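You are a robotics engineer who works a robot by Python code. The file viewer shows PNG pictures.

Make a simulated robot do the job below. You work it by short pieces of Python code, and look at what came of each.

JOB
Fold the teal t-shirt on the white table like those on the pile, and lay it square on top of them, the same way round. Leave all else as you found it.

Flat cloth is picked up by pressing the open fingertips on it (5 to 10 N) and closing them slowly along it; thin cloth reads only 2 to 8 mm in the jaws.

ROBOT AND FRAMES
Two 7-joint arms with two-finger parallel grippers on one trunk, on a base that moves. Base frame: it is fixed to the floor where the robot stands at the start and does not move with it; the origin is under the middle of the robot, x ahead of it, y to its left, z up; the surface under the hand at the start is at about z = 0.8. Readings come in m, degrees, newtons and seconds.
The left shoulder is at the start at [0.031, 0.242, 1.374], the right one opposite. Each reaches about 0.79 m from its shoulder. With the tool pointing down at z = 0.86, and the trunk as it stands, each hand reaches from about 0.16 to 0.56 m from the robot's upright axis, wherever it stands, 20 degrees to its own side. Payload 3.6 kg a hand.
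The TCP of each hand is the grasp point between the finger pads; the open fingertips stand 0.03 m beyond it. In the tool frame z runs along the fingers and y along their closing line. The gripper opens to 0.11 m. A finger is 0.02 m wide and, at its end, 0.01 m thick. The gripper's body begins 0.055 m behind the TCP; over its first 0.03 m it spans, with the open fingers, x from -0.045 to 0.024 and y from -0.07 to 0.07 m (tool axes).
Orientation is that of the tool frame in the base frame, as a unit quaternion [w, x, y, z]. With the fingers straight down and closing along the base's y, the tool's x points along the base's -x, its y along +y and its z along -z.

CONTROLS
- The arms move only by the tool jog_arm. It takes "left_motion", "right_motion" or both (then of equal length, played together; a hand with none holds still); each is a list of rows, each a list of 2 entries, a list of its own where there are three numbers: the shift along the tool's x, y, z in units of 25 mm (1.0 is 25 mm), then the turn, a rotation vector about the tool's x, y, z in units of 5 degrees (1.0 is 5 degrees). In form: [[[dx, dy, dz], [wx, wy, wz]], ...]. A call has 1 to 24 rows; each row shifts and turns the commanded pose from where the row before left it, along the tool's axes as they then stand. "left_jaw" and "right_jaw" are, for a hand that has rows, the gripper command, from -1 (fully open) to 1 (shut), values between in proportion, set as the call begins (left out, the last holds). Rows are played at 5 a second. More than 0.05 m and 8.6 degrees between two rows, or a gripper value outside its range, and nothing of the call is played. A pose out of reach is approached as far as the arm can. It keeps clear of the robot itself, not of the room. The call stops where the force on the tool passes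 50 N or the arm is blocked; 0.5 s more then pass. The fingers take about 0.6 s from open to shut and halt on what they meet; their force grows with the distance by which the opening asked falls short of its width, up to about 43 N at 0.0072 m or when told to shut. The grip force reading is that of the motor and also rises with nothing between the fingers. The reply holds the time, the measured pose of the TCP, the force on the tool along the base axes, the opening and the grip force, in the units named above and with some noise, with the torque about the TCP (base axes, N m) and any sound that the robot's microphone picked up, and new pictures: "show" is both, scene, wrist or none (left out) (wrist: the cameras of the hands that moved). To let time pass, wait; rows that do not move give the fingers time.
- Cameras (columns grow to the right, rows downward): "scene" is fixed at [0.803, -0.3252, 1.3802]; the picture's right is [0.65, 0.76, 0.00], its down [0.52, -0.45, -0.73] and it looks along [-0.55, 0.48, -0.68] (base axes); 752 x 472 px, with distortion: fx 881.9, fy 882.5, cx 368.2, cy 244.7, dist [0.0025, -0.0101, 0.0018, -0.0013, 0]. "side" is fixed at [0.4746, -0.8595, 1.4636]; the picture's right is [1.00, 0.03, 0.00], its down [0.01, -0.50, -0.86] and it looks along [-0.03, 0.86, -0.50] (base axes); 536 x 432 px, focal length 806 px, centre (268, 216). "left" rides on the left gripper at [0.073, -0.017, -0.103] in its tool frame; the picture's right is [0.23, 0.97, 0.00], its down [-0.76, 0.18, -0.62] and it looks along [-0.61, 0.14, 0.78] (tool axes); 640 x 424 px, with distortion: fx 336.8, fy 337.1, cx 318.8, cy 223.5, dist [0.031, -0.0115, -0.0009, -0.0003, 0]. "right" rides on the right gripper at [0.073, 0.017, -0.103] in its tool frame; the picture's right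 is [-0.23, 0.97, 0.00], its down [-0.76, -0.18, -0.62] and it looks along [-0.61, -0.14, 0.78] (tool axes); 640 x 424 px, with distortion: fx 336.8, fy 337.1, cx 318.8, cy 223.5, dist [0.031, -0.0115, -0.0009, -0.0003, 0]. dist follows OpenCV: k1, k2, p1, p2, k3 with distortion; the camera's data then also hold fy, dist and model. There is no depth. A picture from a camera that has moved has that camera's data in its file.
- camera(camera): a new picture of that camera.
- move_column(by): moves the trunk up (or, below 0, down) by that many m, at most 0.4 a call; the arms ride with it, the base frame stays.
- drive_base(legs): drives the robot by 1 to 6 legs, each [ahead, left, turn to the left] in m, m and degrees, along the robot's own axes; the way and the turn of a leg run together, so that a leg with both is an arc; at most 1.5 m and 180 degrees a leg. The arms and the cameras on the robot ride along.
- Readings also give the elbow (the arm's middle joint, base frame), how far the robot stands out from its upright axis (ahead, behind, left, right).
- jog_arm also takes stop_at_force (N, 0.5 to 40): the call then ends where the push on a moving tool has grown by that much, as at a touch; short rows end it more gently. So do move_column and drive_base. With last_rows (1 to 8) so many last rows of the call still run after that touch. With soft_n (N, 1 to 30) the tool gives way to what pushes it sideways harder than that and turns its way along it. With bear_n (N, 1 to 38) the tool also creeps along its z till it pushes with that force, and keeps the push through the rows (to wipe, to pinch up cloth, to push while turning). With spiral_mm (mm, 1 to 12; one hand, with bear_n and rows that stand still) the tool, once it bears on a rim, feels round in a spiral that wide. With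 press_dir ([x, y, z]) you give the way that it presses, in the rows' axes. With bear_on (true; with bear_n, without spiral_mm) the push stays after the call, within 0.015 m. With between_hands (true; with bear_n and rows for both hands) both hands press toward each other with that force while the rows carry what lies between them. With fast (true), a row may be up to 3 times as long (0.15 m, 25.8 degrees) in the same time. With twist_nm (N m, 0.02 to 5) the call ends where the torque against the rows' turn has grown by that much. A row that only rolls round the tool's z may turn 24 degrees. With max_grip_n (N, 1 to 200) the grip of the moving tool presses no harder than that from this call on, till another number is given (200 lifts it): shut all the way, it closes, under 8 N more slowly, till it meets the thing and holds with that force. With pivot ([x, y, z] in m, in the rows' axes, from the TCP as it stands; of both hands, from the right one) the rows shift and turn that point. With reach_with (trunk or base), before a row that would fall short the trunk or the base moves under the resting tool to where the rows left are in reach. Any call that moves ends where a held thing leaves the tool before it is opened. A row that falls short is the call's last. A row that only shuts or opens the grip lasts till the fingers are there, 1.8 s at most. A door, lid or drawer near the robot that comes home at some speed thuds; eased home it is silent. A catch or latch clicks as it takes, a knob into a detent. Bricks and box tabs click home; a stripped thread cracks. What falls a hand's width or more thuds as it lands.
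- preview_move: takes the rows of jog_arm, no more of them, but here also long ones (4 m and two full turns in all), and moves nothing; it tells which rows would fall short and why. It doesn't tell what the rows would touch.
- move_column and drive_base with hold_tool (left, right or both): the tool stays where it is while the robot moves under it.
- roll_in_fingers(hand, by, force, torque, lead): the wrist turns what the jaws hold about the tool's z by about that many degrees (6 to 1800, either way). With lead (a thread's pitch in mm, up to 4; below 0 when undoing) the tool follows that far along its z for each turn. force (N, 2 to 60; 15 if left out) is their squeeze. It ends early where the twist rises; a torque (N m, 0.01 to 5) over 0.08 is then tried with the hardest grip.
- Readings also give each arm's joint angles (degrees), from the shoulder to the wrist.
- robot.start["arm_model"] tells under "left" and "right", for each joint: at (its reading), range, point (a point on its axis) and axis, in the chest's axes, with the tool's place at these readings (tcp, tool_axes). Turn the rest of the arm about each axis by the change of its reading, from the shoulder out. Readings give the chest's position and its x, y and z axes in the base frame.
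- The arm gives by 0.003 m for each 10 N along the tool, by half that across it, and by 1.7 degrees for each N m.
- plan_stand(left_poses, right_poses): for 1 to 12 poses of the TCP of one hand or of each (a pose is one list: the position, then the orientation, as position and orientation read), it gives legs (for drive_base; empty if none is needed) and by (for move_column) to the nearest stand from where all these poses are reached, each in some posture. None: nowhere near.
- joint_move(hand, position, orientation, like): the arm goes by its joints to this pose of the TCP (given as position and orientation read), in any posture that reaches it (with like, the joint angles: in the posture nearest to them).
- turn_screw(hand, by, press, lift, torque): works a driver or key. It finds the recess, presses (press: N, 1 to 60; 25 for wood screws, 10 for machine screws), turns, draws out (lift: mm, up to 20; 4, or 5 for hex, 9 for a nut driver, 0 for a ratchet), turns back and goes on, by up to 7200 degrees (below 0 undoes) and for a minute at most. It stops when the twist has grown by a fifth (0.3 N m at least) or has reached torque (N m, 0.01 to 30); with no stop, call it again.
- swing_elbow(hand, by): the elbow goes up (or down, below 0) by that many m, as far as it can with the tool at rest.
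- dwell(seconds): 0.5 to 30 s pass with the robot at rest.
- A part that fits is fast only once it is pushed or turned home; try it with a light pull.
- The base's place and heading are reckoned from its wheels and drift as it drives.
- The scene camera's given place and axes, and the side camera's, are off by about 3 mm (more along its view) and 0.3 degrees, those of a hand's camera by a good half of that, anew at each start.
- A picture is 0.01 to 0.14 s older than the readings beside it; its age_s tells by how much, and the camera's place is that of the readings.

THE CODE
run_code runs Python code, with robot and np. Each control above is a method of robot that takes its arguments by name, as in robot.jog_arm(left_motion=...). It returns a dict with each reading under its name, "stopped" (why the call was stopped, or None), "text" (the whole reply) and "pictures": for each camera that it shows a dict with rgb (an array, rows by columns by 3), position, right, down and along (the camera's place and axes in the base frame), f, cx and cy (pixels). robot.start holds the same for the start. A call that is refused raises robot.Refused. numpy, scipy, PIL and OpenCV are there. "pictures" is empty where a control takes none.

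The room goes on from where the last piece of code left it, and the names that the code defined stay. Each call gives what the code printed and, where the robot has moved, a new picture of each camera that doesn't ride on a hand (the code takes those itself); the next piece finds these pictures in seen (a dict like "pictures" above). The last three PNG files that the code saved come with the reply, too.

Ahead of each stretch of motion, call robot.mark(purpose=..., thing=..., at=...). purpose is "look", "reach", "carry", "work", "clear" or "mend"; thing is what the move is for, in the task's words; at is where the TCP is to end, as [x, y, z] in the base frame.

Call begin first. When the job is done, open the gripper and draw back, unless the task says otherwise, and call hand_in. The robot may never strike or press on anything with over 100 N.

Request:
begin()

```text
The code runs in /workdir/runs/start0.
clock: 0.0
left_position: [0.3504, 0.2176, 0.9451]
left_orientation: [-0.002, -0.003, 1.0, 0.001]
left_force: [0.0, 0.0, 0.0]
left_wrist_torque: [0.0, 0.0, 0.0]
left_gripper_width: 0.1099
left_grip_force: 0.0
left_joint angles: [3.6, -4.6, -0.8, 108.3, 50.9, -142.6, 55.6]
left_elbow: [0.0699, 0.2159, 1.064]
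right_position: [0.4408, -0.1799, 1.0426]
right_orientation: [-0.001, 0.003, 1.0, -0.002]
right_force: [0.0, 0.0, 0.0]
right_wrist_torque: [0.0, 0.0, 0.0]
right_gripper_width: 0.1099
right_grip_force: 0.0
right_joint angles: [54.8, 35.3, -65.2, 98.2, 100.2, -117.2, 94.6]
right_elbow: [0.254, -0.4, 1.2212]
trunk travel left (down, up): [-0.488, 0.275]
robot x, y, heading: [0.0006, 0.0048, -0.0]
stands out: [0.5, 0.28, 0.3, 0.47]
chest position: [0.012, -0.0001, 1.3743]
chest axes: [[0.9995, 0.0, -0.0321], [0.0, 1.0, 0.0], [0.0321, 0.0, 0.9995]]
at 0 s; pictures: scene, side
```

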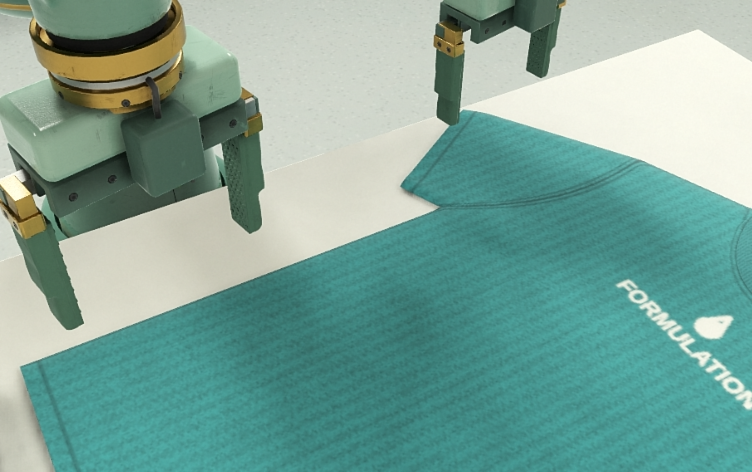

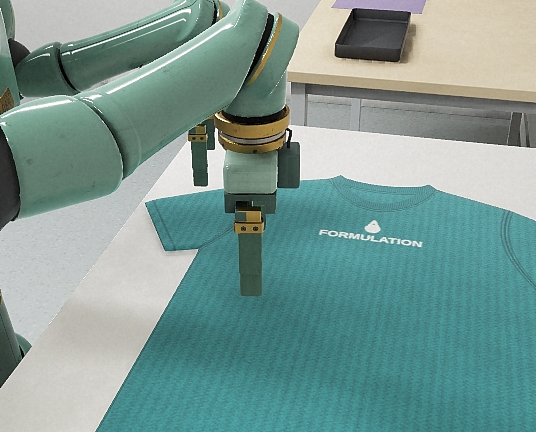

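```python
from PIL import Image
print(robot.start.keys())
for c in ['left','right']:
    r=robot.camera(camera=c)
    p=r['pictures'][c]
    print({k:v for k,v in p.items() if k!='rgb'})
    Image.fromarray(p['rgb']).save(c+'.png')
print(robot.start['arm_model'])
print(robot.start['pictures'].keys())
for c in robot.start['pictures']:
    print({k:v for k,v in robot.start['pictures'][c].items() if k!='rgb'})
```

```text
dict_keys(['stopped', 'text', 'clock', 'left_position', 'left_orientation', 'left_force', 'left_wrist_torque', 'left_gripper_width', 'left_grip_force', 'left_joint angles', 'left_elbow', 'right_position', 'right_orientation', 'right_force', 'right_wrist_torque', 'right_gripper_width', 'right_grip_force', 'right_joint angles', 'right_elbow', 'trunk travel left (down, up)', 'robot x, y, heading', 'stands out', 'chest position', 'chest axes', 'pictures', 'arm_model'])
{'position': array([0.2786, 0.2002, 1.0486]), 'right': array([-0.2342,  0.9721,  0.0022]), 'down': array([0.762 , 0.1821, 0.6215]), 'along': array([ 0.6038,  0.1473, -0.7834]), 'f': 336.8, 'cx': 318.8, 'cy': 223.5, 'fy': 337.1, 'dist': array([ 0.031 , -0.0115, -0.0009, -0.0003,  0.    ]), 'model': 'radial', 'age_s': 0.032}
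{'position': array([ 0.3688, -0.1622,  1.1463]), 'right': array([ 0.2322,  0.9727, -0.0036]), 'down': array([ 0.761 , -0.1794,  0.6235]), 'along': array([ 0.6058, -0.1475, -0.7818]), 'f': 336.8, 'cx': 318.8, 'cy': 223.5, 'fy': 337.1, 'dist': array([ 0.031 , -0.0115, -0.0009, -0.0003,  0.    ]), 'model': 'radial', 'age_s': 0.047}
{'left': {'at': [3.59, -4.59, -0.82, 108.26, 50.95, -142.57, 55.58], 'range': [[-66.0, 170.0], [-23.0, 147.0], [-147.0, 147.0], [2.0, 144.0], [-164.0, 164.0], [-164.0, 164.0], [-172.0, 172.0]], 'point': [[0.0195, 0.1737, 0.0002], [0.0195, 0.2418, 0.0002], [0.0254, 0.2343, -0.0929], [0.0682, 0.2164, -0.3083], [0.1645, 0.2151, -0.3009], [0.3463, 0.2173, -0.2279], [0.3479, 0.2174, -0.2829]], 'axis': [[0.0, -1.0, 0.0], [0.998, 0.0, 0.0629], [-0.0627, 0.0801, 0.9948], [-0.0193, -0.9967, 0.0791], [-0.9279, -0.0116, -0.3725], [-0.725, -0.4953, 0.4786], [-0.0292, -0.0012, 0.9996]], 'slides': [False, False, False, False, False, False, False], 'tcp': [0.3518, 0.2176, -0.4179], 'tool_axes': [[-0.9996, -0.0074, -0.0292], [-0.0075, 1.0, 0.001], [0.0292, 0.0012, -0.9996]]}, 'right': {'at': [54.84, 35.31, -65.23, 98.2, 100.21, -117.2, 94.61], 'range': [[-66.0, 170.0], [-23.0, 147.0], [-147.0, 147.0], [2.0, 144.0], [-164.0, 164.0], [-164.0, 164.0], [-172.0, 172.0]], 'point': [[0.0195, -0.1736, 0.0003], [0.0195, -0.2416, 0.0003], [0.082, -0.2957, -0.0437], [0.2473, -0.4004, -0.1451], [0.3217, -0.3388, -0.1486], [0.433, -0.179, -0.1276], [0.4347, -0.1792, -0.1826]], 'axis': [[0.0, -1.0, 0.0], [-0.5756, 0.0, -0.8177], [0.6673, -0.578, -0.4697], [0.3246, -0.3419, 0.8819], [0.5683, 0.8158, 0.1072], [0.8788, 0.0631, -0.473], [0.0315, -0.0041, -0.9995]], 'slides': [False, False, False, False, False, False, False], 'tcp': [0.4389, -0.1798, -0.3175], 'tool_axes': [[-0.9995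, 0.0051, -0.0315], [0.0052, 1.0, -0.0039], [0.0315, -0.0041, -0.9995]]}}
dict_keys(['scene', 'right', 'left', 'side'])
{'position': array([ 0.803 , -0.3252,  1.3802]), 'right': array([0.6542, 0.7563, 0.    ]), 'down': array([ 0.5155, -0.4459, -0.7317]), 'along': array([-0.5534,  0.4787, -0.6816]), 'f': 881.9, 'cx': 368.2, 'cy': 244.7, 'fy': 882.5, 'dist': array([ 0.0025, -0.0101,  0.0018, -0.0013,  0.    ]), 'model': 'radial', 'age_s': 0.059}
{'position': array([ 0.3688, -0.1622,  1.1463]), 'right': array([ 0.2322,  0.9727, -0.0036]), 'down': array([ 0.761 , -0.1794,  0.6235]), 'along': array([ 0.6058, -0.1475, -0.7818]), 'f': 336.8, 'cx': 318.8, 'cy': 223.5, 'fy': 337.1, 'dist': array([ 0.031 , -0.0115, -0.0009, -0.0003,  0.    ]), 'model': 'radial', 'age_s': 0.047}
{'position': array([0.2786, 0.2002, 1.0486]), 'right': array([-0.2342,  0.9721,  0.0022]), 'down': array([0.762 , 0.1821, 0.6215]), 'along': array([ 0.6038,  0.1473, -0.7834]), 'f': 336.8, 'cx': 318.8, 'cy': 223.5, 'fy': 337.1, 'dist': array([ 0.031 , -0.0115, -0.0009, -0.0003,  0.    ]), 'model': 'radial', 'age_s': 0.032}
{'position': array([ 0.4746, -0.8595,  1.4636]), 'right': array([0.9996, 0.029 , 0.    ]), 'down': array([ 0.0146, -0.5041, -0.8636]), 'along': array([-0.025 ,  0.8632, -0.5043]), 'f': 806.1, 'cx': 268.0, 'cy': 216.0, 'age_s': 0.058}
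at 0 s; pictures: left.png, right.png
```

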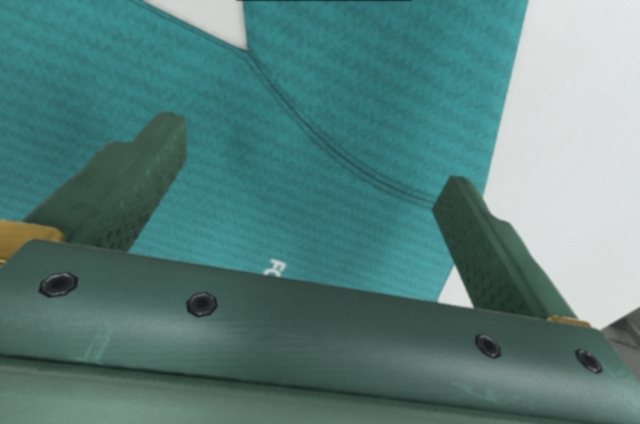

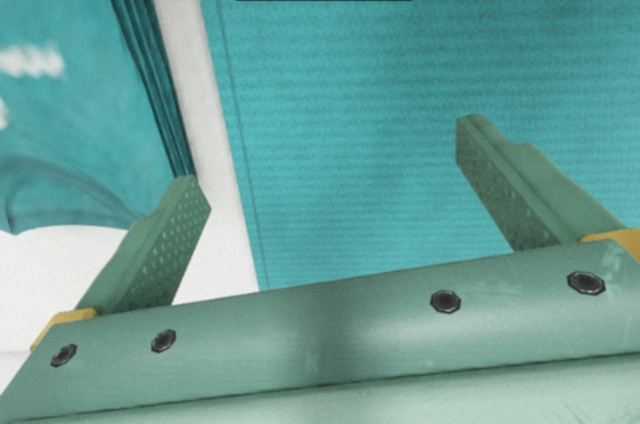

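```python
import cv2
from scipy.spatial.transform import Rotation as Rot
def proj(p, P):
    P=np.asarray(P,float); d=P-p['position']
    x=d@p['right']; y=d@p['down']; z=d@p['along']
    zz=np.where(z>1e-3,z,np.nan)
    a=x/zz; b=y/zz
    k=p.get('dist')
    if k is not None:
        r2=a*a+b*b
        r2=np.where(r2<2.2,r2,np.nan)
        rad=1+k[0]*r2+k[1]*r2**2+k[4]*r2**3
        a,b=a*rad+2*k[2]*a*b+k[3]*(r2+2*a*a), b*rad+k[2]*(r2+2*b*b)+2*k[3]*a*b
    return np.stack([p['f']*a+p['cx'], p.get('fy',p['f'])*b+p['cy']],-1)
def ray(p,u,v):
    K=np.array([[p['f'],0,p['cx']],[0,p.get('fy',p['f']),p['cy']],[0,0,1]])
    k=p.get('dist'); k=np.zeros(5) if k is None else np.array(k)
    a,b=cv2.undistortPoints(np.array([[[u,v]]],float),K,k)[0,0]
    d=a*p['right']+b*p['down']+p['along']
    return d/np.linalg.norm(d)
def hit(p,u,v,z=0.8):
    d=ray(p,u,v); return p['position']+d*(z-p['position'][2])/d[2]
def tri(obs):
    A=np.zeros((3,3));b=np.zeros(3)
    for p,u,v in obs:
        d=ray(p,u,v);M=np.eye(3)-np.outer(d,d);A+=M;b+=M@p['position']
    X=np.linalg.solve(A,b)
    return X,[np.round(proj(p,X)-[u,v],1) for p,u,v in obs]
def ortho(p,z=0.8,xr=(0.1,1.1),yr=(-0.8,0.6),s=800,grid=True):
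    # up = +x, left = +y
    xs=xr[1]-np.arange(int((xr[1]-xr[0])*s))/s; ys=yr[1]-np.arange(int((yr[1]-yr[0])*s))/s
    X,Y=np.meshgrid(xs,ys,indexing='ij')
    uv=np.nan_to_num(proj(p,np.stack([X,Y,np.full_like(X,z)],-1)),nan=-1e4).astype(np.float32)
    im=cv2.remap(p['rgb'],uv[...,0],uv[...,1],cv2.INTER_CUBIC)
    if grid: im=addgrid(im,xr,yr,s)
    return im
def addgrid(im,xr,yr,s,step=0.1):
    im=np.ascontiguousarray(im); ov=im.copy()
    for x in np.arange(np.ceil(xr[0]/step-1e-6),xr[1]/step+1e-6)*step:
        r=int(round((xr[1]-x)*s)); cv2.line(ov,(0,r),(im.shape[1],r),(255,0,0),1); cv2.putText(im,'%.2f'%x,(2,r-2),0,0.45,(255,200,0),1); cv2.putText(ov,'%.2f'%x,(2,r-2),0,0.45,(255,200,0),1)
    for y in np.arange(np.ceil(yr[0]/step-1e-6),yr[1]/step+1e-6)*step:
        c=int(round((yr[1]-y)*s)); cv2.line(ov,(c,0),(c,im.shape[0]),(255,0,0),1); cv2.putText(im,'%.2f'%y,(c+2,12),0,0.45,(255,200,0),1); cv2.putText(ov,'%.2f'%y,(c+2,12),0,0.45,(255,200,0),1)
    return cv2.addWeighted(im,0.65,ov,0.35,0)
def save(im,n): Image.fromarray(im).save(n)
S0=robot.start['pictures']
for c in ['scene','side','right']:
    save(ortho(S0[c]),'o_'+c+'.png')
print(tri([(S0['scene'],401,186),(S0['side'],165,250)]))
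print(tri([(S0['scene'],440,208),(S0['side'],198,249),(S0['left'],248,52)]))
print(tri([(S0['scene'],464,110),(S0['side'],145,202)]))
print(tri([(S0['scene'],713,327),(S0['side'],373,227)]))
```

```text
(array([0.28887925, 0.16441443, 0.80288126]), [array([ 0. , -0.2]), array([0.1, 0.1])])
(array([0.33934553, 0.16862495, 0.80320682]), [array([-2. , -0.1]), array([ 0.6, -0. ]), array([1.9, 1.6])])
(array([0.23444533, 0.31233784, 0.80271136]), [array([0., 0.]), array([ 0., -0.])])
(array([0.61005273, 0.24088307, 0.80247808]), [array([-0.1, -1.1]), array([0.4, 0.5])])
at 0 s; pictures: o_scene.png, o_side.png, o_right.png
```

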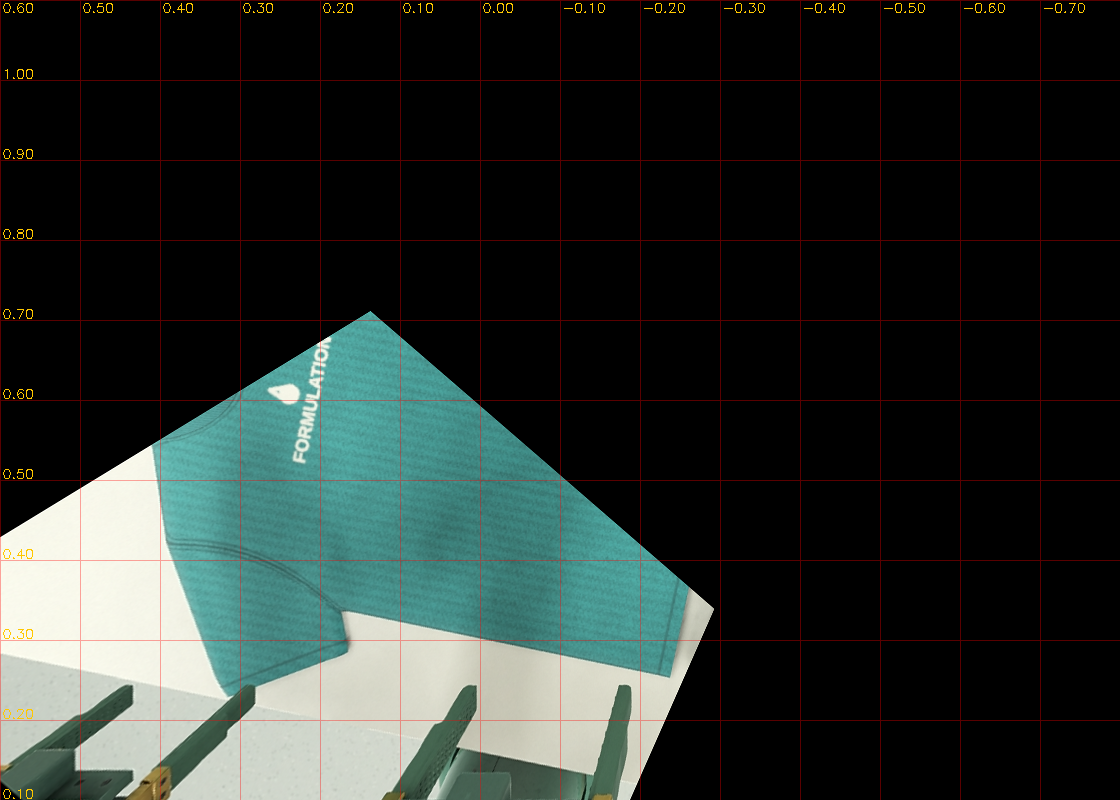

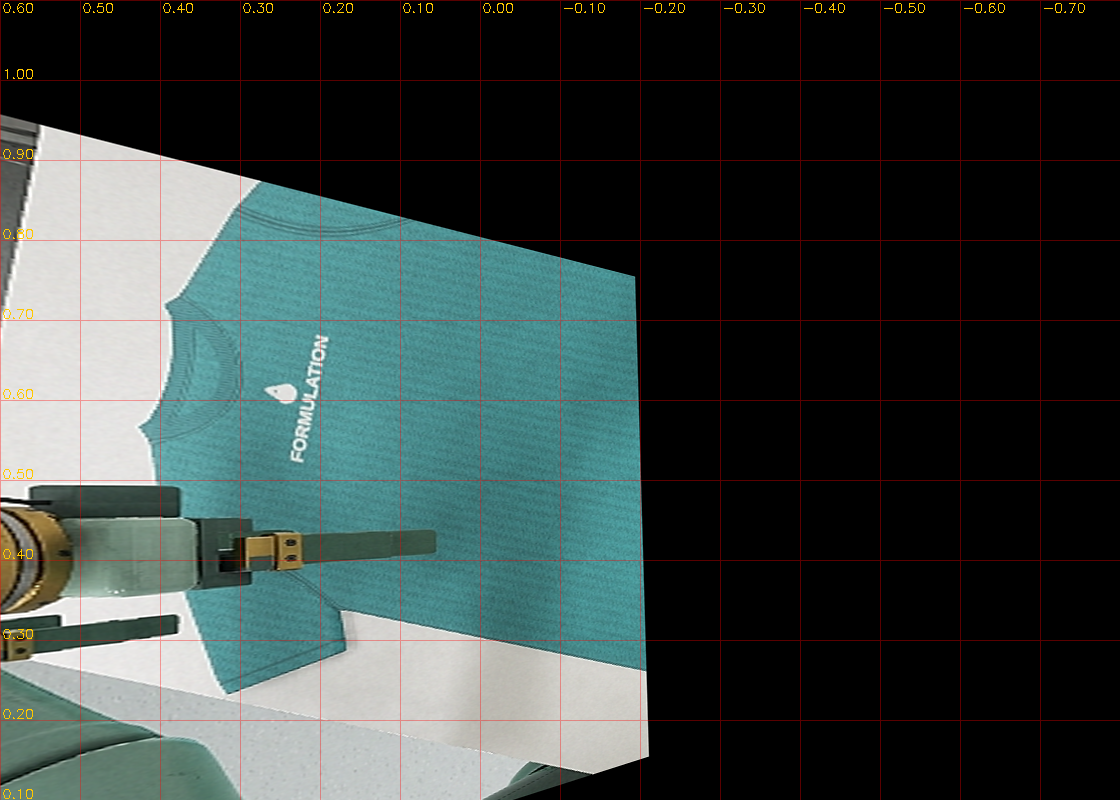

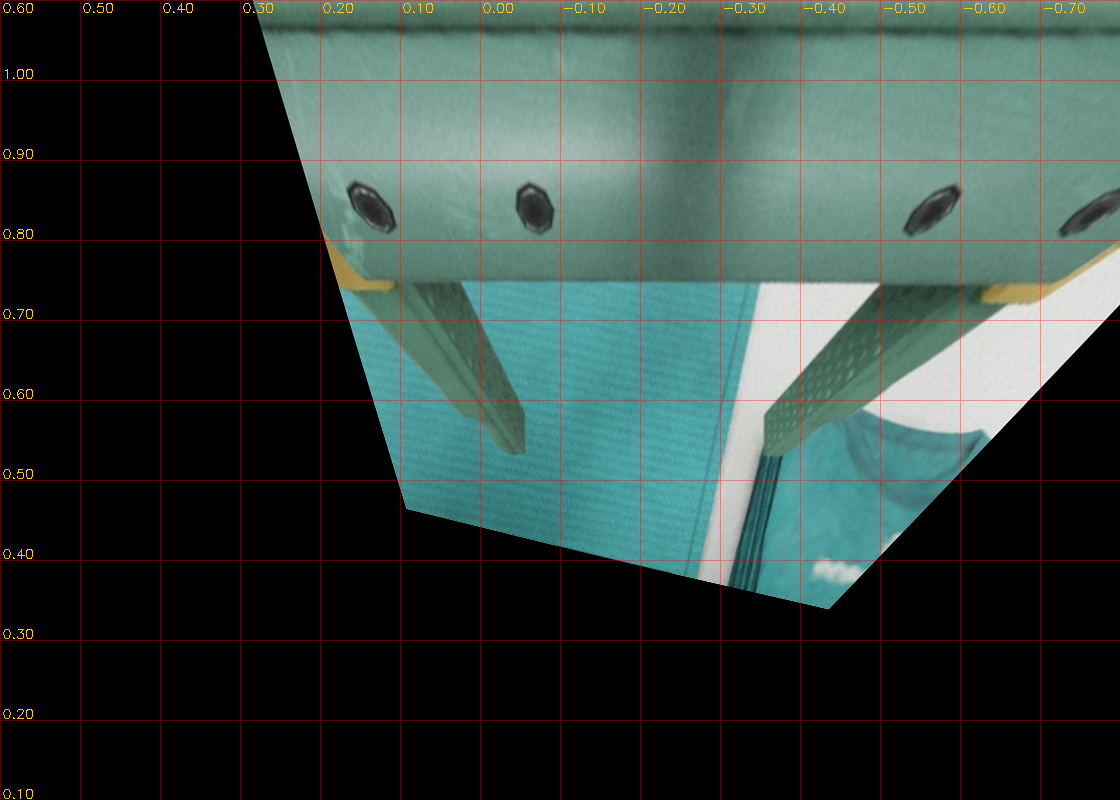

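```python
def q2R(q): return Rot.from_quat([q[1],q[2],q[3],q[0]])
def R2q(R):
    x,y,z,w=R.as_quat(); return [float(w),float(x),float(y),float(z)]
RD=Rot.from_matrix(np.diag([-1.,1,-1]))
def Rz(a): return Rot.from_euler('z',a,degrees=True)
def down(yaw=0): return Rz(yaw)*RD
last=robot.start
def pose(h,r=None):
    r=r or last
    return np.array(r[h+'_position']), q2R(r[h+'_orientation'])
def rows_from(p0,R0,poses):
    rows=[]
    for p,R in poses:
        d=R0.inv().apply(np.array(p)-p0)/0.025
        w=np.degrees((R0.inv()*R).as_rotvec())/5
        rows.append([[float(x) for x in d],[float(x) for x in w]])
        p0,R0=np.array(p),R
    return rows
def slerp(Ra,Rb,t): return Ra*Rot.from_rotvec((Ra.inv()*Rb).as_rotvec()*t)
def line(p0,R0,p1,R1,n,ease=True):
    out=[]
    for i in range(1,n+1):
        t=i/n
        if ease: t=0.5*t+0.5*(0.5-0.5*np.cos(np.pi*t))
        out.append((p0+(np.array(p1)-p0)*t,slerp(R0,R1,t)))
    return out
# hand camera in tool frame
CAM={}
for h in ['left','right']:
    p,R=pose(h,robot.start); c=S0[h]
    CAM[h]={k:R.inv().apply(c[k]) for k in ['right','down','along']}; CAM[h]['position']=R.inv().apply(c['position']-p)
def camat(h,p,R):
    c={k:v for k,v in S0[h].items() if k!='rgb'}
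    for k in ['right','down','along']: c[k]=R.apply(CAM[h][k])
    c['position']=p+R.apply(CAM[h]['position']); return c
th=np.radians(11.7); eu=np.array([np.sin(th),np.cos(th),0]); ev=np.array([np.cos(th),-np.sin(th),0]); ez=np.array([0,0,1.])
def W(V,U,z): return V*ev+U*eu+z*ez
def VU(p): p=np.asarray(p); return np.array([p@ev,p@eu,p[2]])
for z in [0.8,0.83,0.85]:
    print(z,[np.round(VU(hit(S0['right'],u,v,z)),3) for u,v in [(111,0),(152,0),(175,178),(195,175),(15,234),(128,228)]])
corn=np.array([W(V,U,0.84) for V in (0.25,0.67) for U in (-0.22,-0.56)])
for (p,yaw,pit,rol) in [((0.36,-0.30,1.10),-45,10,0),((0.36,-0.30,1.10),-60,0,0),((0.34,-0.32,1.12),-30,20,0),((0.33,-0.36,1.12),-15,20,0)]:
    R=down(yaw)*Rot.from_euler('y',pit,degrees=True)
    print(p,yaw,pit,np.round(R.apply([0,0,1]),2),np.round(proj(camat('right',np.array(p),R),corn)).tolist())
im=S0['right']['rgb'][:260,:260]; save(cv2.resize(im,None,fx=4,fy=4,interpolation=cv2.INTER_CUBIC),'a.png')
im=S0['side']['rgb'][150:280,290:480]; save(cv2.resize(im,None,fx=5,fy=5,interpolation=cv2.INTER_CUBIC),'b.png')
```

```text
0.8 [array([ 0.422, -0.263,  0.8  ]), array([ 0.423, -0.228,  0.8  ]), array([ 0.597, -0.262,  0.8  ]), array([ 0.593, -0.237,  0.8  ]), array([ 0.677, -0.498,  0.8  ]), array([ 0.671, -0.346,  0.8  ])]
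0.83 [array([ 0.42 , -0.248,  0.83 ]), array([ 0.421, -0.216,  0.83 ]), array([ 0.579, -0.246,  0.83 ]), array([ 0.576, -0.224,  0.83 ]), array([ 0.653, -0.462,  0.83 ]), array([ 0.647, -0.323,  0.83 ])]
0.85 [array([ 0.418, -0.237,  0.85 ]), array([ 0.419, -0.208,  0.85 ]), array([ 0.567, -0.236,  0.85 ]), array([ 0.564, -0.215,  0.85 ]), array([ 0.636, -0.438,  0.85 ]), array([ 0.631, -0.308,  0.85 ])]
(0.36, -0.3, 1.1) -45 10 [-0.12  0.12 -0.98] [[198.0, -41.0], [46.0, 205.0], [471.0, 244.0], [295.0, 367.0]]
(0.36, -0.3, 1.1) -60 0 [ 0.  0. -1.] [[143.0, -59.0], [95.0, 225.0], [507.0, 162.0], [354.0, 314.0]]
(0.34, -0.32, 1.12) -30 20 [-0.3   0.17 -0.94] [[287.0, -3.0], [59.0, 163.0], [454.0, 310.0], [248.0, 398.0]]
(0.33, -0.36, 1.12) -15 20 [-0.33  0.09 -0.94] [[364.0, -27.0], [72.0, 75.0], [435.0, 325.0], [208.0, 366.0]]
at 0 s; pictures: a.png, b.png
```

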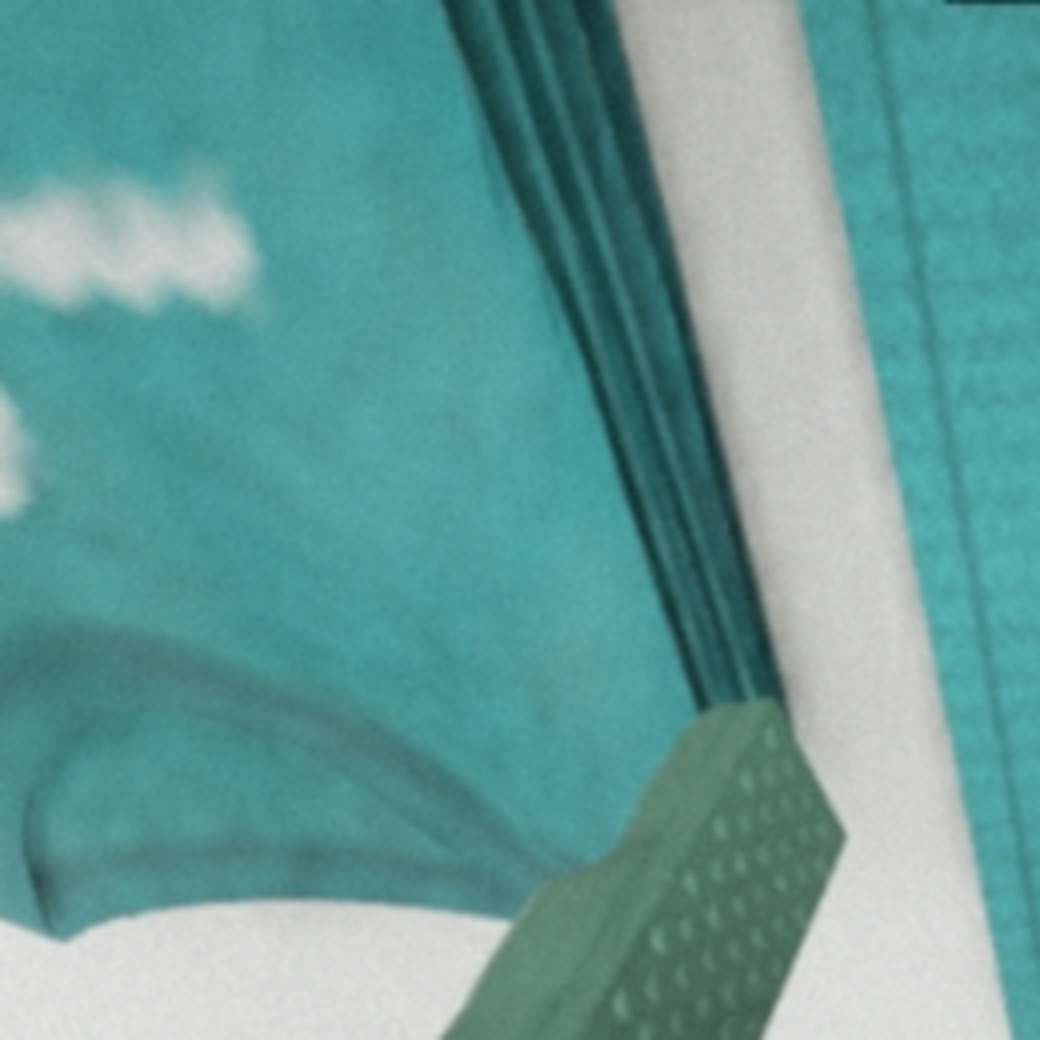

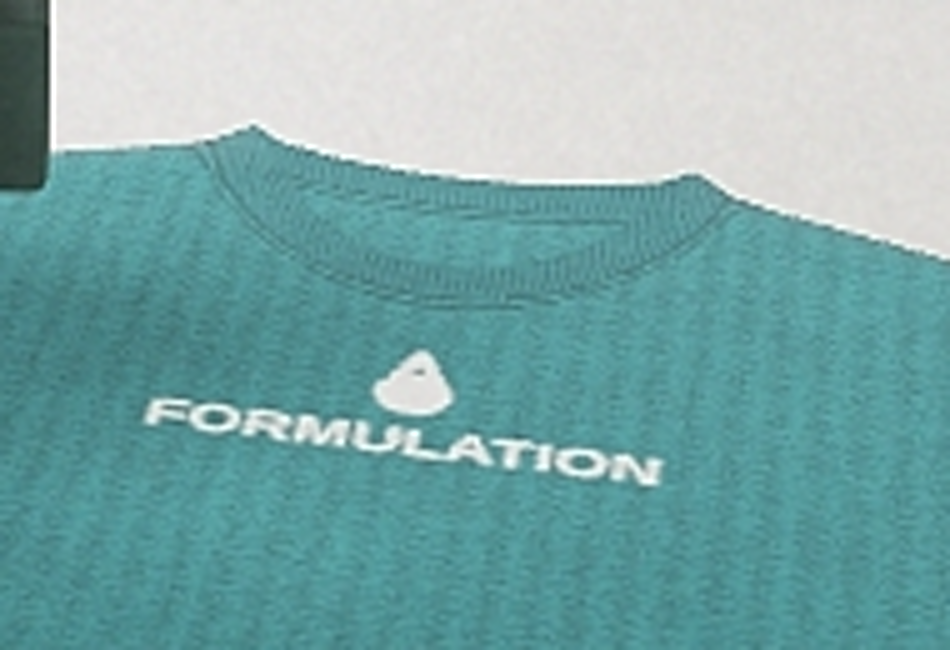

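```python
from scipy.optimize import minimize
p0,R0=pose('right')
corn=np.array([W(V,U,0.85) for V in (0.26,0.65) for U in (-0.22,-0.54)])
def cost(x):
    p=x[:3];R=Rot.from_rotvec(x[3:])*R0
    uv=np.nan_to_num(proj(camat('right',p,R),corn),nan=2000)
    pen=np.maximum(0,25-uv[:,0])**2+np.maximum(0,uv[:,0]-615)**2+np.maximum(0,15-uv[:,1])**2+np.maximum(0,uv[:,1]-(325-uv[:,0]*0.17-15))**2
    return pen.sum()*1e-3+np.sum((p-p0)**2)*20+np.sum(x[3:]**2)*2
o=minimize(cost,np.r_[0.34,-0.32,1.12,0,0.3,-0.3])
pl=o.x[:3];Rl=Rot.from_rotvec(o.x[3:])*R0
print(pl,np.degrees(o.x[3:]),np.round(proj(camat('right',pl,Rl),corn)))
rows=rows_from(p0,R0,line(p0,R0,pl,Rl,7))
print(robot.preview_move(right_motion=rows)['text'])
# stands
def P(p,R): return [float(x) for x in p]+R2q(R)
RL=down(-101.7);RR=down(78.3)
r=robot.plan_stand(left_poses=[P(W(V,0.475,z),RL) for V,z in [(0.41,0.83),(0.52,1.11),(0.25,0.83),(0.53,0.83),(0.27,1.1)]],right_poses=[P(W(V,-0.155,z),RR) for V,z in [(0.41,0.83),(0.52,1.11),(0.25,0.83),(0.53,0.83),(0.27,1.1)]])
print(r['text'])
```

```text
[ 0.3426425  -0.10936929  1.16399103] [-10.07950085   5.59198856 -18.59723018] [[197.  11.]
 [ 24.  94.]
 [316. 262.]
 [174. 281.]]
every row is in reach
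legs: [[0.0, 0.075, 0.0], [0.0, 0.0, -15.0]]
by: -0.2
at 0 s; pictures: scene, side
```

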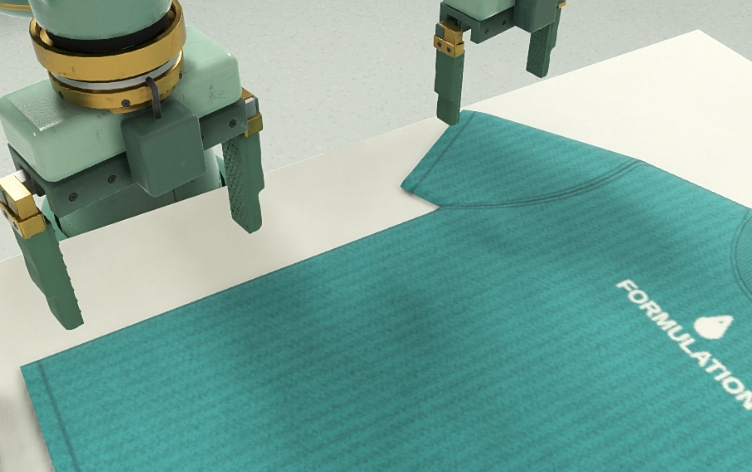

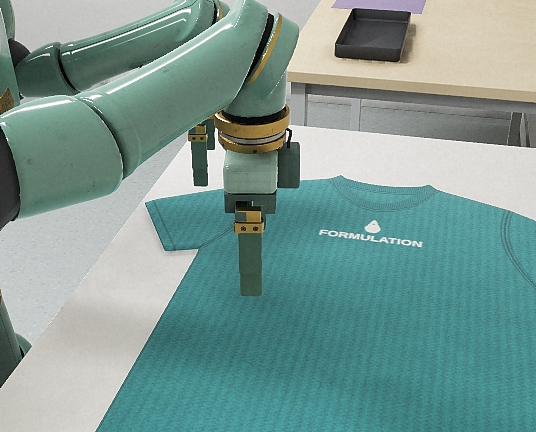

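```python
pl=np.array([0.32,-0.21,1.16]);Rl=Rot.from_rotvec(np.radians([-6,12,-18]))*R0
print(np.round(proj(camat('right',pl,Rl),corn)))
rows=rows_from(p0,R0,line(p0,R0,pl,Rl,6))
pv=robot.preview_move(right_motion=rows)['text'];print(pv)
def jaw(w): return float(1-2*w/0.11)
if 'every row' in pv:
    robot.mark(purpose='look',thing='pile of folded t-shirts',at=[float(x) for x in pl])
    last=robot.jog_arm(right_motion=rows,right_jaw=jaw(0.04))
    print(last['text'])
    L1=robot.camera(camera='right')['pictures']['right']
    save(cv2.resize(L1['rgb'],None,fx=2,fy=2,interpolation=cv2.INTER_CUBIC),'a.png')
```

```text
[[274.  21.]
 [ 68. 108.]
 [366. 291.]
 [201. 315.]]
every row is in reach
clock: 1.7
left_position: [0.3506, 0.2175, 0.9447]
left_orientation: [-0.002, -0.003, 1.0, 0.001]
left_force: [-0.1, 0.1, 0.1]
left_wrist_torque: [0.0, 0.0, -0.01]
left_gripper_width: 0.1099
left_grip_force: 0.1
left_joint angles: [3.6, -4.4, -1.0, 108.0, 50.8, -142.1, 55.5]
left_elbow: [0.07, 0.2172, 1.0649]
right_position: [0.3203, -0.2099, 1.1602]
right_orientation: [-0.102, 0.158, 0.981, -0.053]
right_force: [-0.4, 0.1, -0.2]
right_wrist_torque: [-0.03, -0.05, 0.0]
right_gripper_width: 0.0397
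right_grip_force: 0.0
right_joint angles: [77.6, 49.9, -79.4, 123.9, 139.0, -128.2, 138.5]
right_elbow: [0.2489, -0.4619, 1.326]
right joints allow a turn about the tool's z of: [70.0, -340.0]
trunk travel left (down, up): [-0.488, 0.275]
robot x, y, heading: [0.0006, 0.0048, -0.0]
stands out: [0.42, 0.28, 0.3, 0.53]
chest position: [0.0115, 0.0002, 1.3754]
chest axes: [[0.9995, 0.0, -0.0317], [0.0, 1.0, 0.0], [0.0317, 0.0, 0.9995]]
at 2 s; pictures: scene, side, a.png
```

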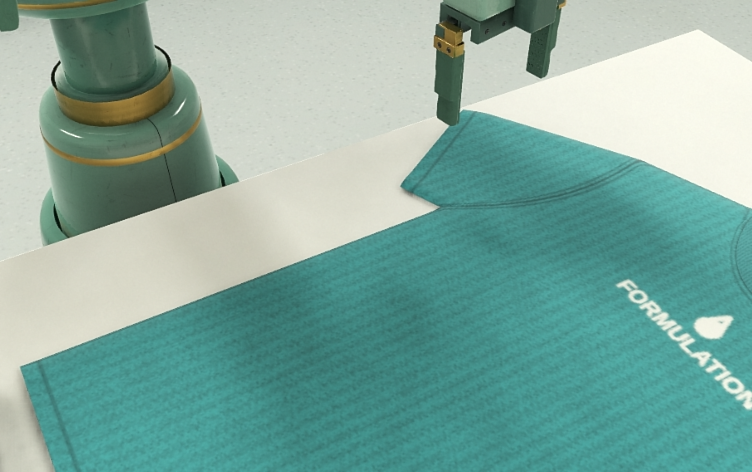

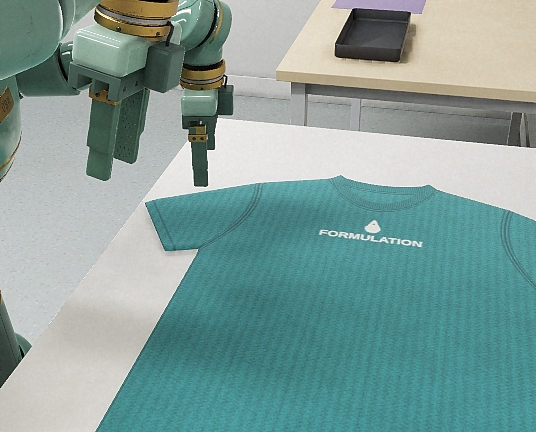

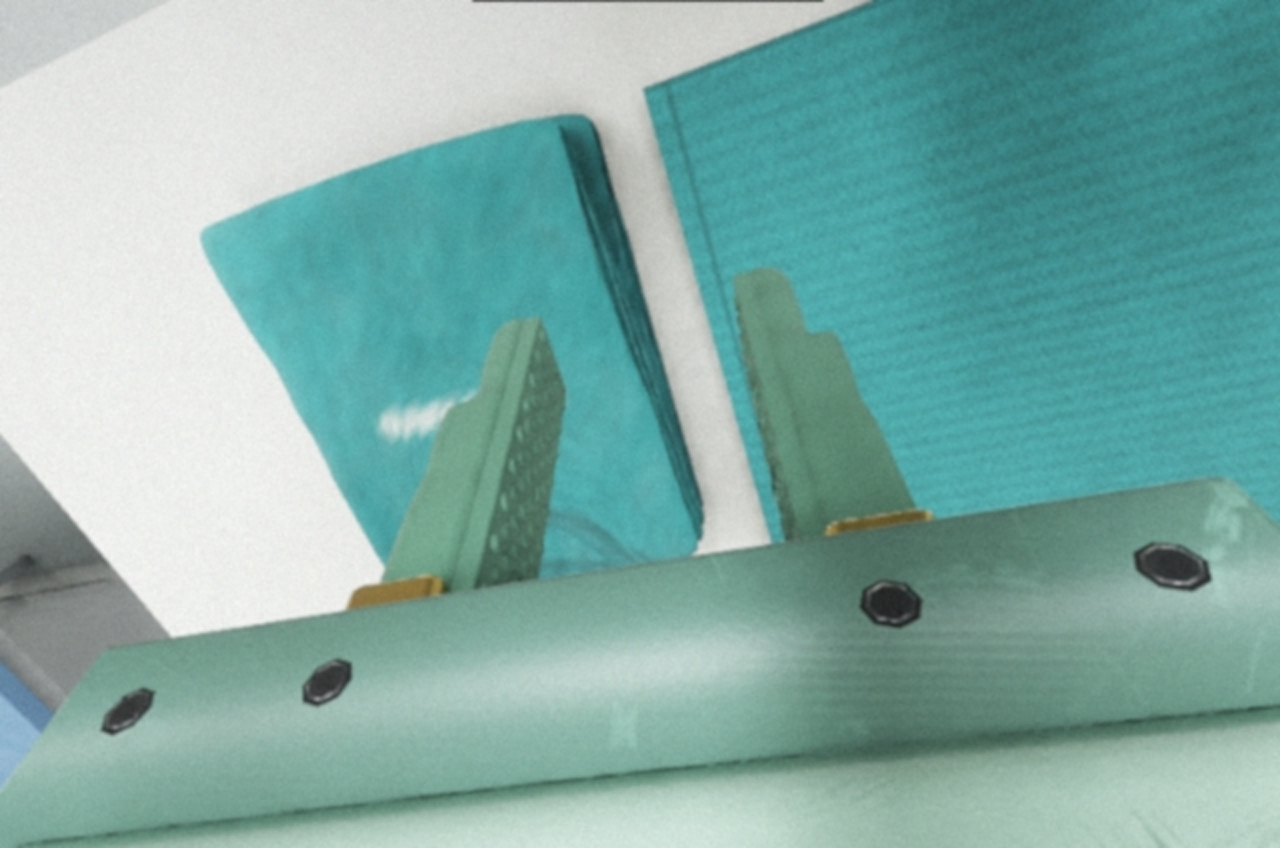

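```python
def orthoT(p,z=0.8,Vr=(0.1,1.0),Ur=(-0.75,0.75),s=800,grid=True,step=0.1):
    Vs=Vr[1]-np.arange(int((Vr[1]-Vr[0])*s))/s; Us=Ur[1]-np.arange(int((Ur[1]-Ur[0])*s))/s
    V,U=np.meshgrid(Vs,Us,indexing='ij')
    Pw=V[...,None]*ev+U[...,None]*eu+z*ez
    uv=np.nan_to_num(proj(p,Pw),nan=-1e4).astype(np.float32)
    im=cv2.remap(p['rgb'],uv[...,0],uv[...,1],cv2.INTER_CUBIC)
    if grid: im=addgrid(im,Vr,Ur,s,step)
    return im
for z in [0.83,0.845]:
    a=orthoT(L1,z,(0.2,0.72),(-0.6,-0.15),1400,step=0.05); b=orthoT(S0['right'],z,(0.2,0.72),(-0.6,-0.15),1400,step=0.05)
    save(np.hstack([a,b]),'p%d.png'%(z*1000))
sc=orthoT(seen['side'],0.803,(0.1,1.0),(-0.25,0.75),1000)
sd=orthoT(seen['scene'],0.803,(0.1,1.0),(-0.25,0.75),1000)
m=(orthoT(seen['side'],0.803,(0.1,1.0),(-0.25,0.75),1000,grid=False).sum(-1)==0)
sc[m]=sd[m]; save(sc,'c.png')
```

```text
at 2 s; pictures: p830.png, p845.png, c.png
```

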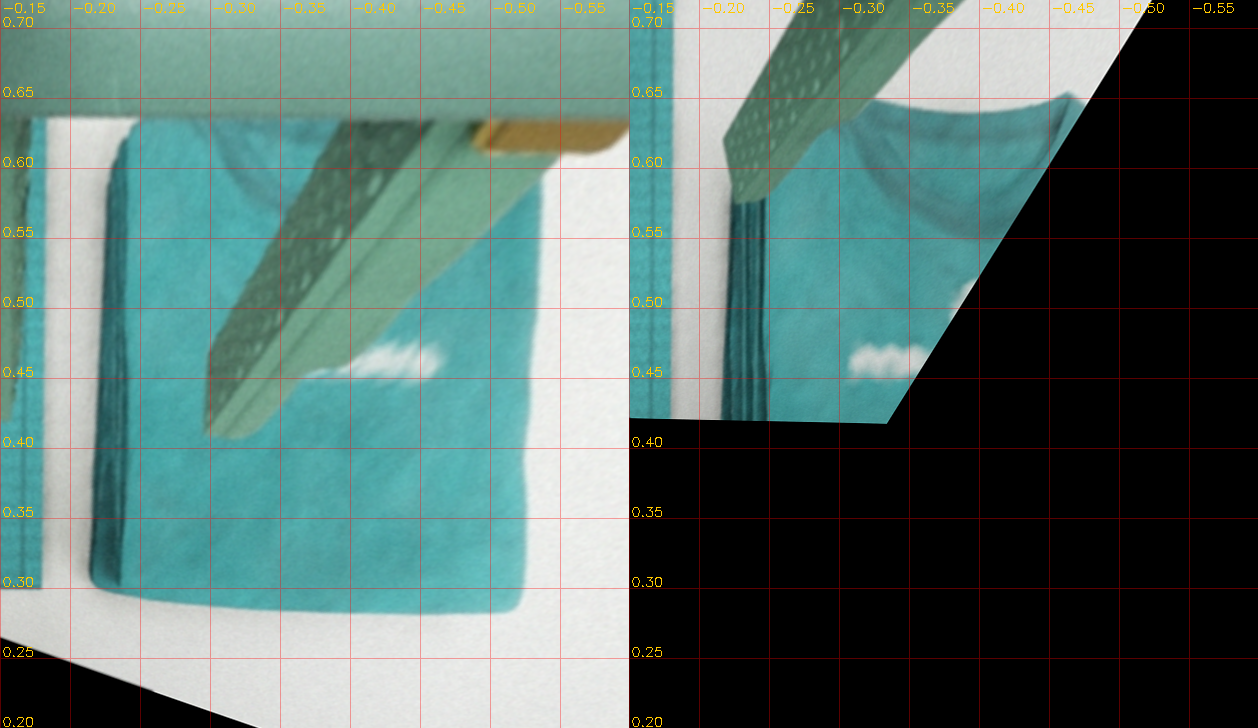

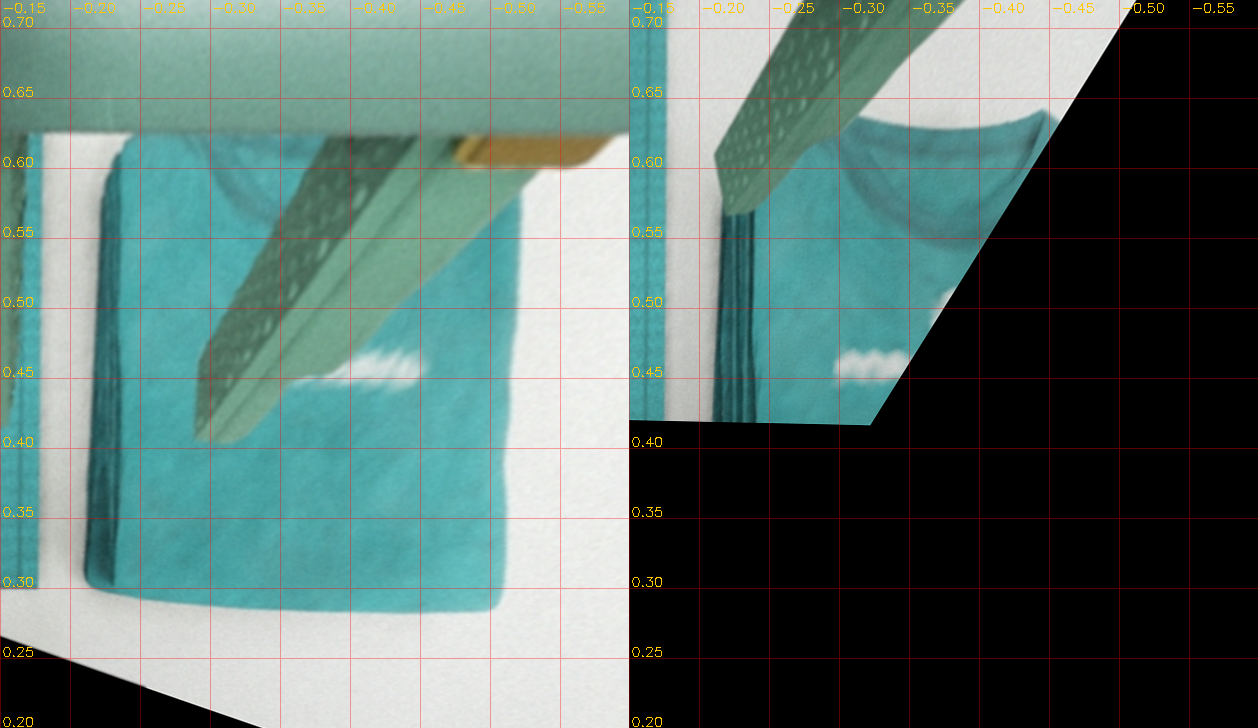

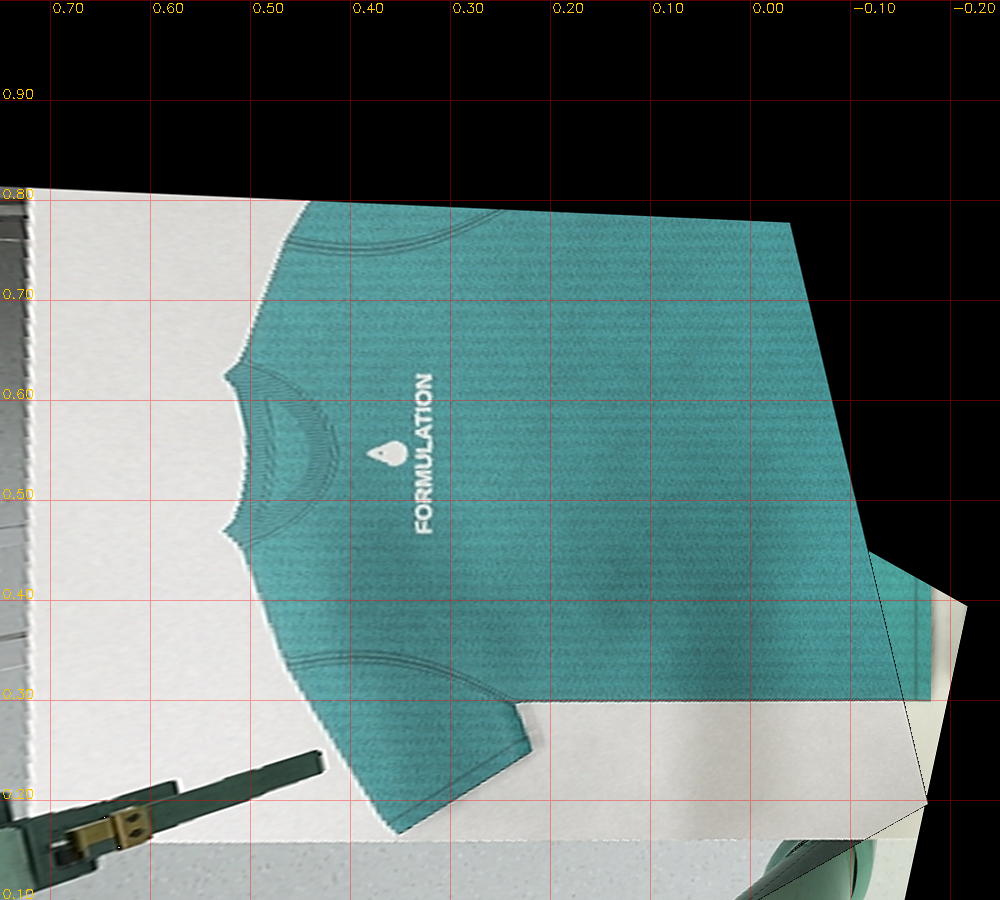

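```python
def Rtool(h,tilt=0,yaw=None,rel=False):
    # tilt>0: hand leans away from robot (+V); yaw relative to table
    if yaw is None: yaw=-90 if h=='left' else 90
    R=Rot.from_euler('y',tilt,degrees=True)*down(yaw)
    return R if rel else Rz(-11.7)*R
print(Rtool('left',20,rel=True).apply([0,0,1]))
def prev_rel(path,dz,Vr=0,half=0.313):
    out={}
    kw={}
    for h,s in [('left',1),('right',-1)]:
        p0,R0=pose(h)
        ps=[(np.array([V-Vr,s*half+0.005,z-dz]),Rtool(h,t,rel=True)) for V,z,t in path]
        kw[h+'_motion']=rows_from(p0,R0,ps)
    return robot.preview_move(**kw)['text']
path=[(0.406,0.90,0),(0.406,0.83,0),(0.46,0.97,0),(0.50,1.10,-10),(0.38,0.97,-20),(0.255,0.84,-25),(0.24,0.89,-25),(0.524,0.89,0),(0.524,0.83,0),(0.40,0.96,0),(0.28,1.085,0),(0.40,0.96,10),(0.52,0.845,20)]
for dz in [0,-0.08,-0.15,-0.22]:
    print(dz,prev_rel(path,dz))
```

```text
[-3.42020143e-01  2.77555756e-17 -9.39692621e-01]
0 left hand would fall short: row 9, 13 (row 9: the arm is stretched; short by 0.012 m and 0.0 degrees; the last pose is in reach with the trunk moved by -0.2 m; with reach_with the robot looks for a place from which the rows are in reach)
right hand would fall short: row 9, 13 (row 9: the arm is stretched; short by 0.011 m and 0.0 degrees; the last pose is in reach with the trunk moved by -0.2 m; with reach_with the robot looks for a place from which the rows are in reach)
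-0.08 left hand would fall short: row 13 (row 13: the arm is stretched; short by 0.015 m and 1.0 degrees; the last pose is in reach with the trunk moved by -0.15 m; with reach_with the robot looks for a place from which the rows are in reach)
right hand would fall short: row 13 (row 13: the arm is stretched; short by 0.015 m and 1.0 degrees; the last pose is in reach with the trunk moved by -0.15 m; with reach_with the robot looks for a place from which the rows are in reach)
-0.15 left hand would fall short: row 7 (row 7: joint 4 at its end (1 is at the shoulder); short by 0.026 m and 0.0 degrees; another posture of the arm reaches the last pose; with reach_with the robot looks for a place from which the rows are in reach)
right hand would fall short: row 7 (row 7: joint 4 at its end (1 is at the shoulder); short by 0.03 m and 0.0 degrees; another posture of the arm reaches the last pose; with reach_with the robot looks for a place from which the rows are in reach)
-0.22 left hand would fall short: row 6, 7, 8 (row 6: joint 4 at its end (1 is at the shoulder); short by 0.099 m and 2.0 degrees; another posture of the arm reaches the last pose; with reach_with the robot looks for a place from which the rows are in reach)
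right hand would fall short: row 6, 7, 8 (row 6: joint 4 at its end (1 is at the shoulder); short by 0.102 m and 2.0 degrees; another posture of the arm reaches the last pose; with reach_with the robot looks for a place from which the rows are in reach)
at 2 s; pictures: scene, side
```

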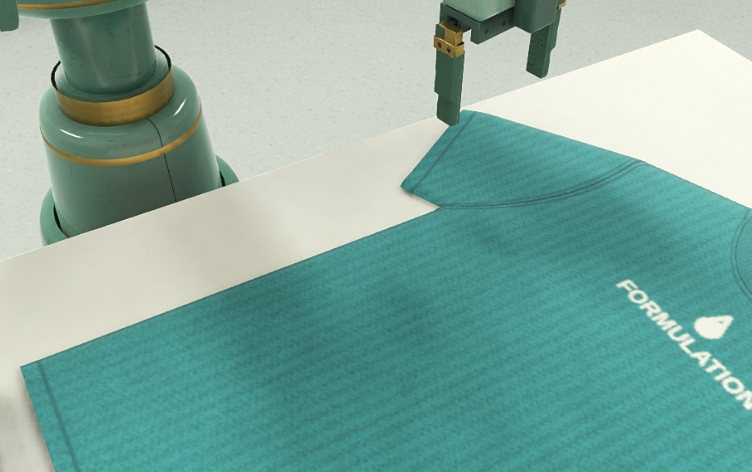

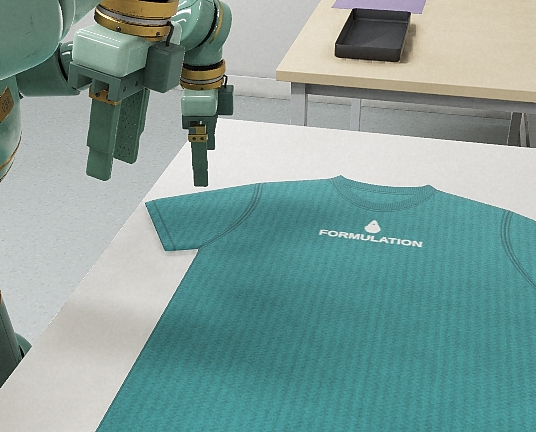

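```python
path=[(0.406,0.90,0),(0.406,0.83,0),(0.46,0.97,0),(0.49,1.10,-10),(0.37,0.97,-20),(0.245,0.84,-25),(0.235,0.88,-20),(0.514,0.89,0),(0.514,0.83,0),(0.40,0.96,0),(0.27,1.085,0),(0.39,0.96,10),(0.50,0.845,22),(0.51,0.89,15)]
for dz in [-0.10,-0.12]: print(dz,prev_rel(path,dz))
def leg_to(xy,hd):
    x,y,h=last['robot x, y, heading']; dth=np.radians(hd-h)
    d=Rz(-h-np.degrees(dth)/2).apply([xy[0]-x,xy[1]-y,0])[:2]/np.sinc(dth/2/np.pi)
    return [float(d[0]),float(d[1]),float(hd-h)]
lg=leg_to(W(0,0.155,0),-11.7);print(lg)
robot.mark(purpose='reach',thing='teal t-shirt',at=[float(x) for x in W(0.406,0.468,0.83)])
last=robot.drive_base(legs=[lg]);print(last['text'])
```

```text
-0.1 every row is in reach
-0.12 every row is in reach
[0.015717947850799413, 0.14961644237992217, -11.7]
clock: 3.9
left_position: [0.4174, 0.2893, 0.9457]
left_orientation: [-0.002, 0.098, 0.995, 0.002]
left_force: [-0.2, -0.3, 0.0]
left_wrist_torque: [0.03, -0.02, -0.02]
left_gripper_width: 0.1099
left_grip_force: 0.0
left_joint angles: [3.7, -0.2, -4.4, 108.3, 56.1, -143.0, 61.0]
left_elbow: [0.148, 0.3681, 1.063]
right_position: [0.3012, -0.1241, 1.1592]
right_orientation: [-0.108, 0.256, 0.96, -0.043]
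right_force: [-0.3, -0.1, -0.1]
right_wrist_torque: [-0.01, -0.04, 0.0]
right_gripper_width: 0.0397
right_grip_force: 0.1
right_joint angles: [77.8, 50.1, -79.5, 123.9, 139.3, -128.2, 138.4]
right_elbow: [0.181, -0.355, 1.325]
trunk travel left (down, up): [-0.488, 0.275]
robot x, y, heading: [0.0333, 0.1457, -11.5]
stands out: [0.42, 0.29, 0.29, 0.53]
chest position: [0.0421, 0.144, 1.3744]
chest axes: [[0.9789, -0.2018, -0.032], [0.2019, 0.9794, 0.0017], [0.031, -0.0082, 0.9995]]
at 4 s; pictures: scene, side
```

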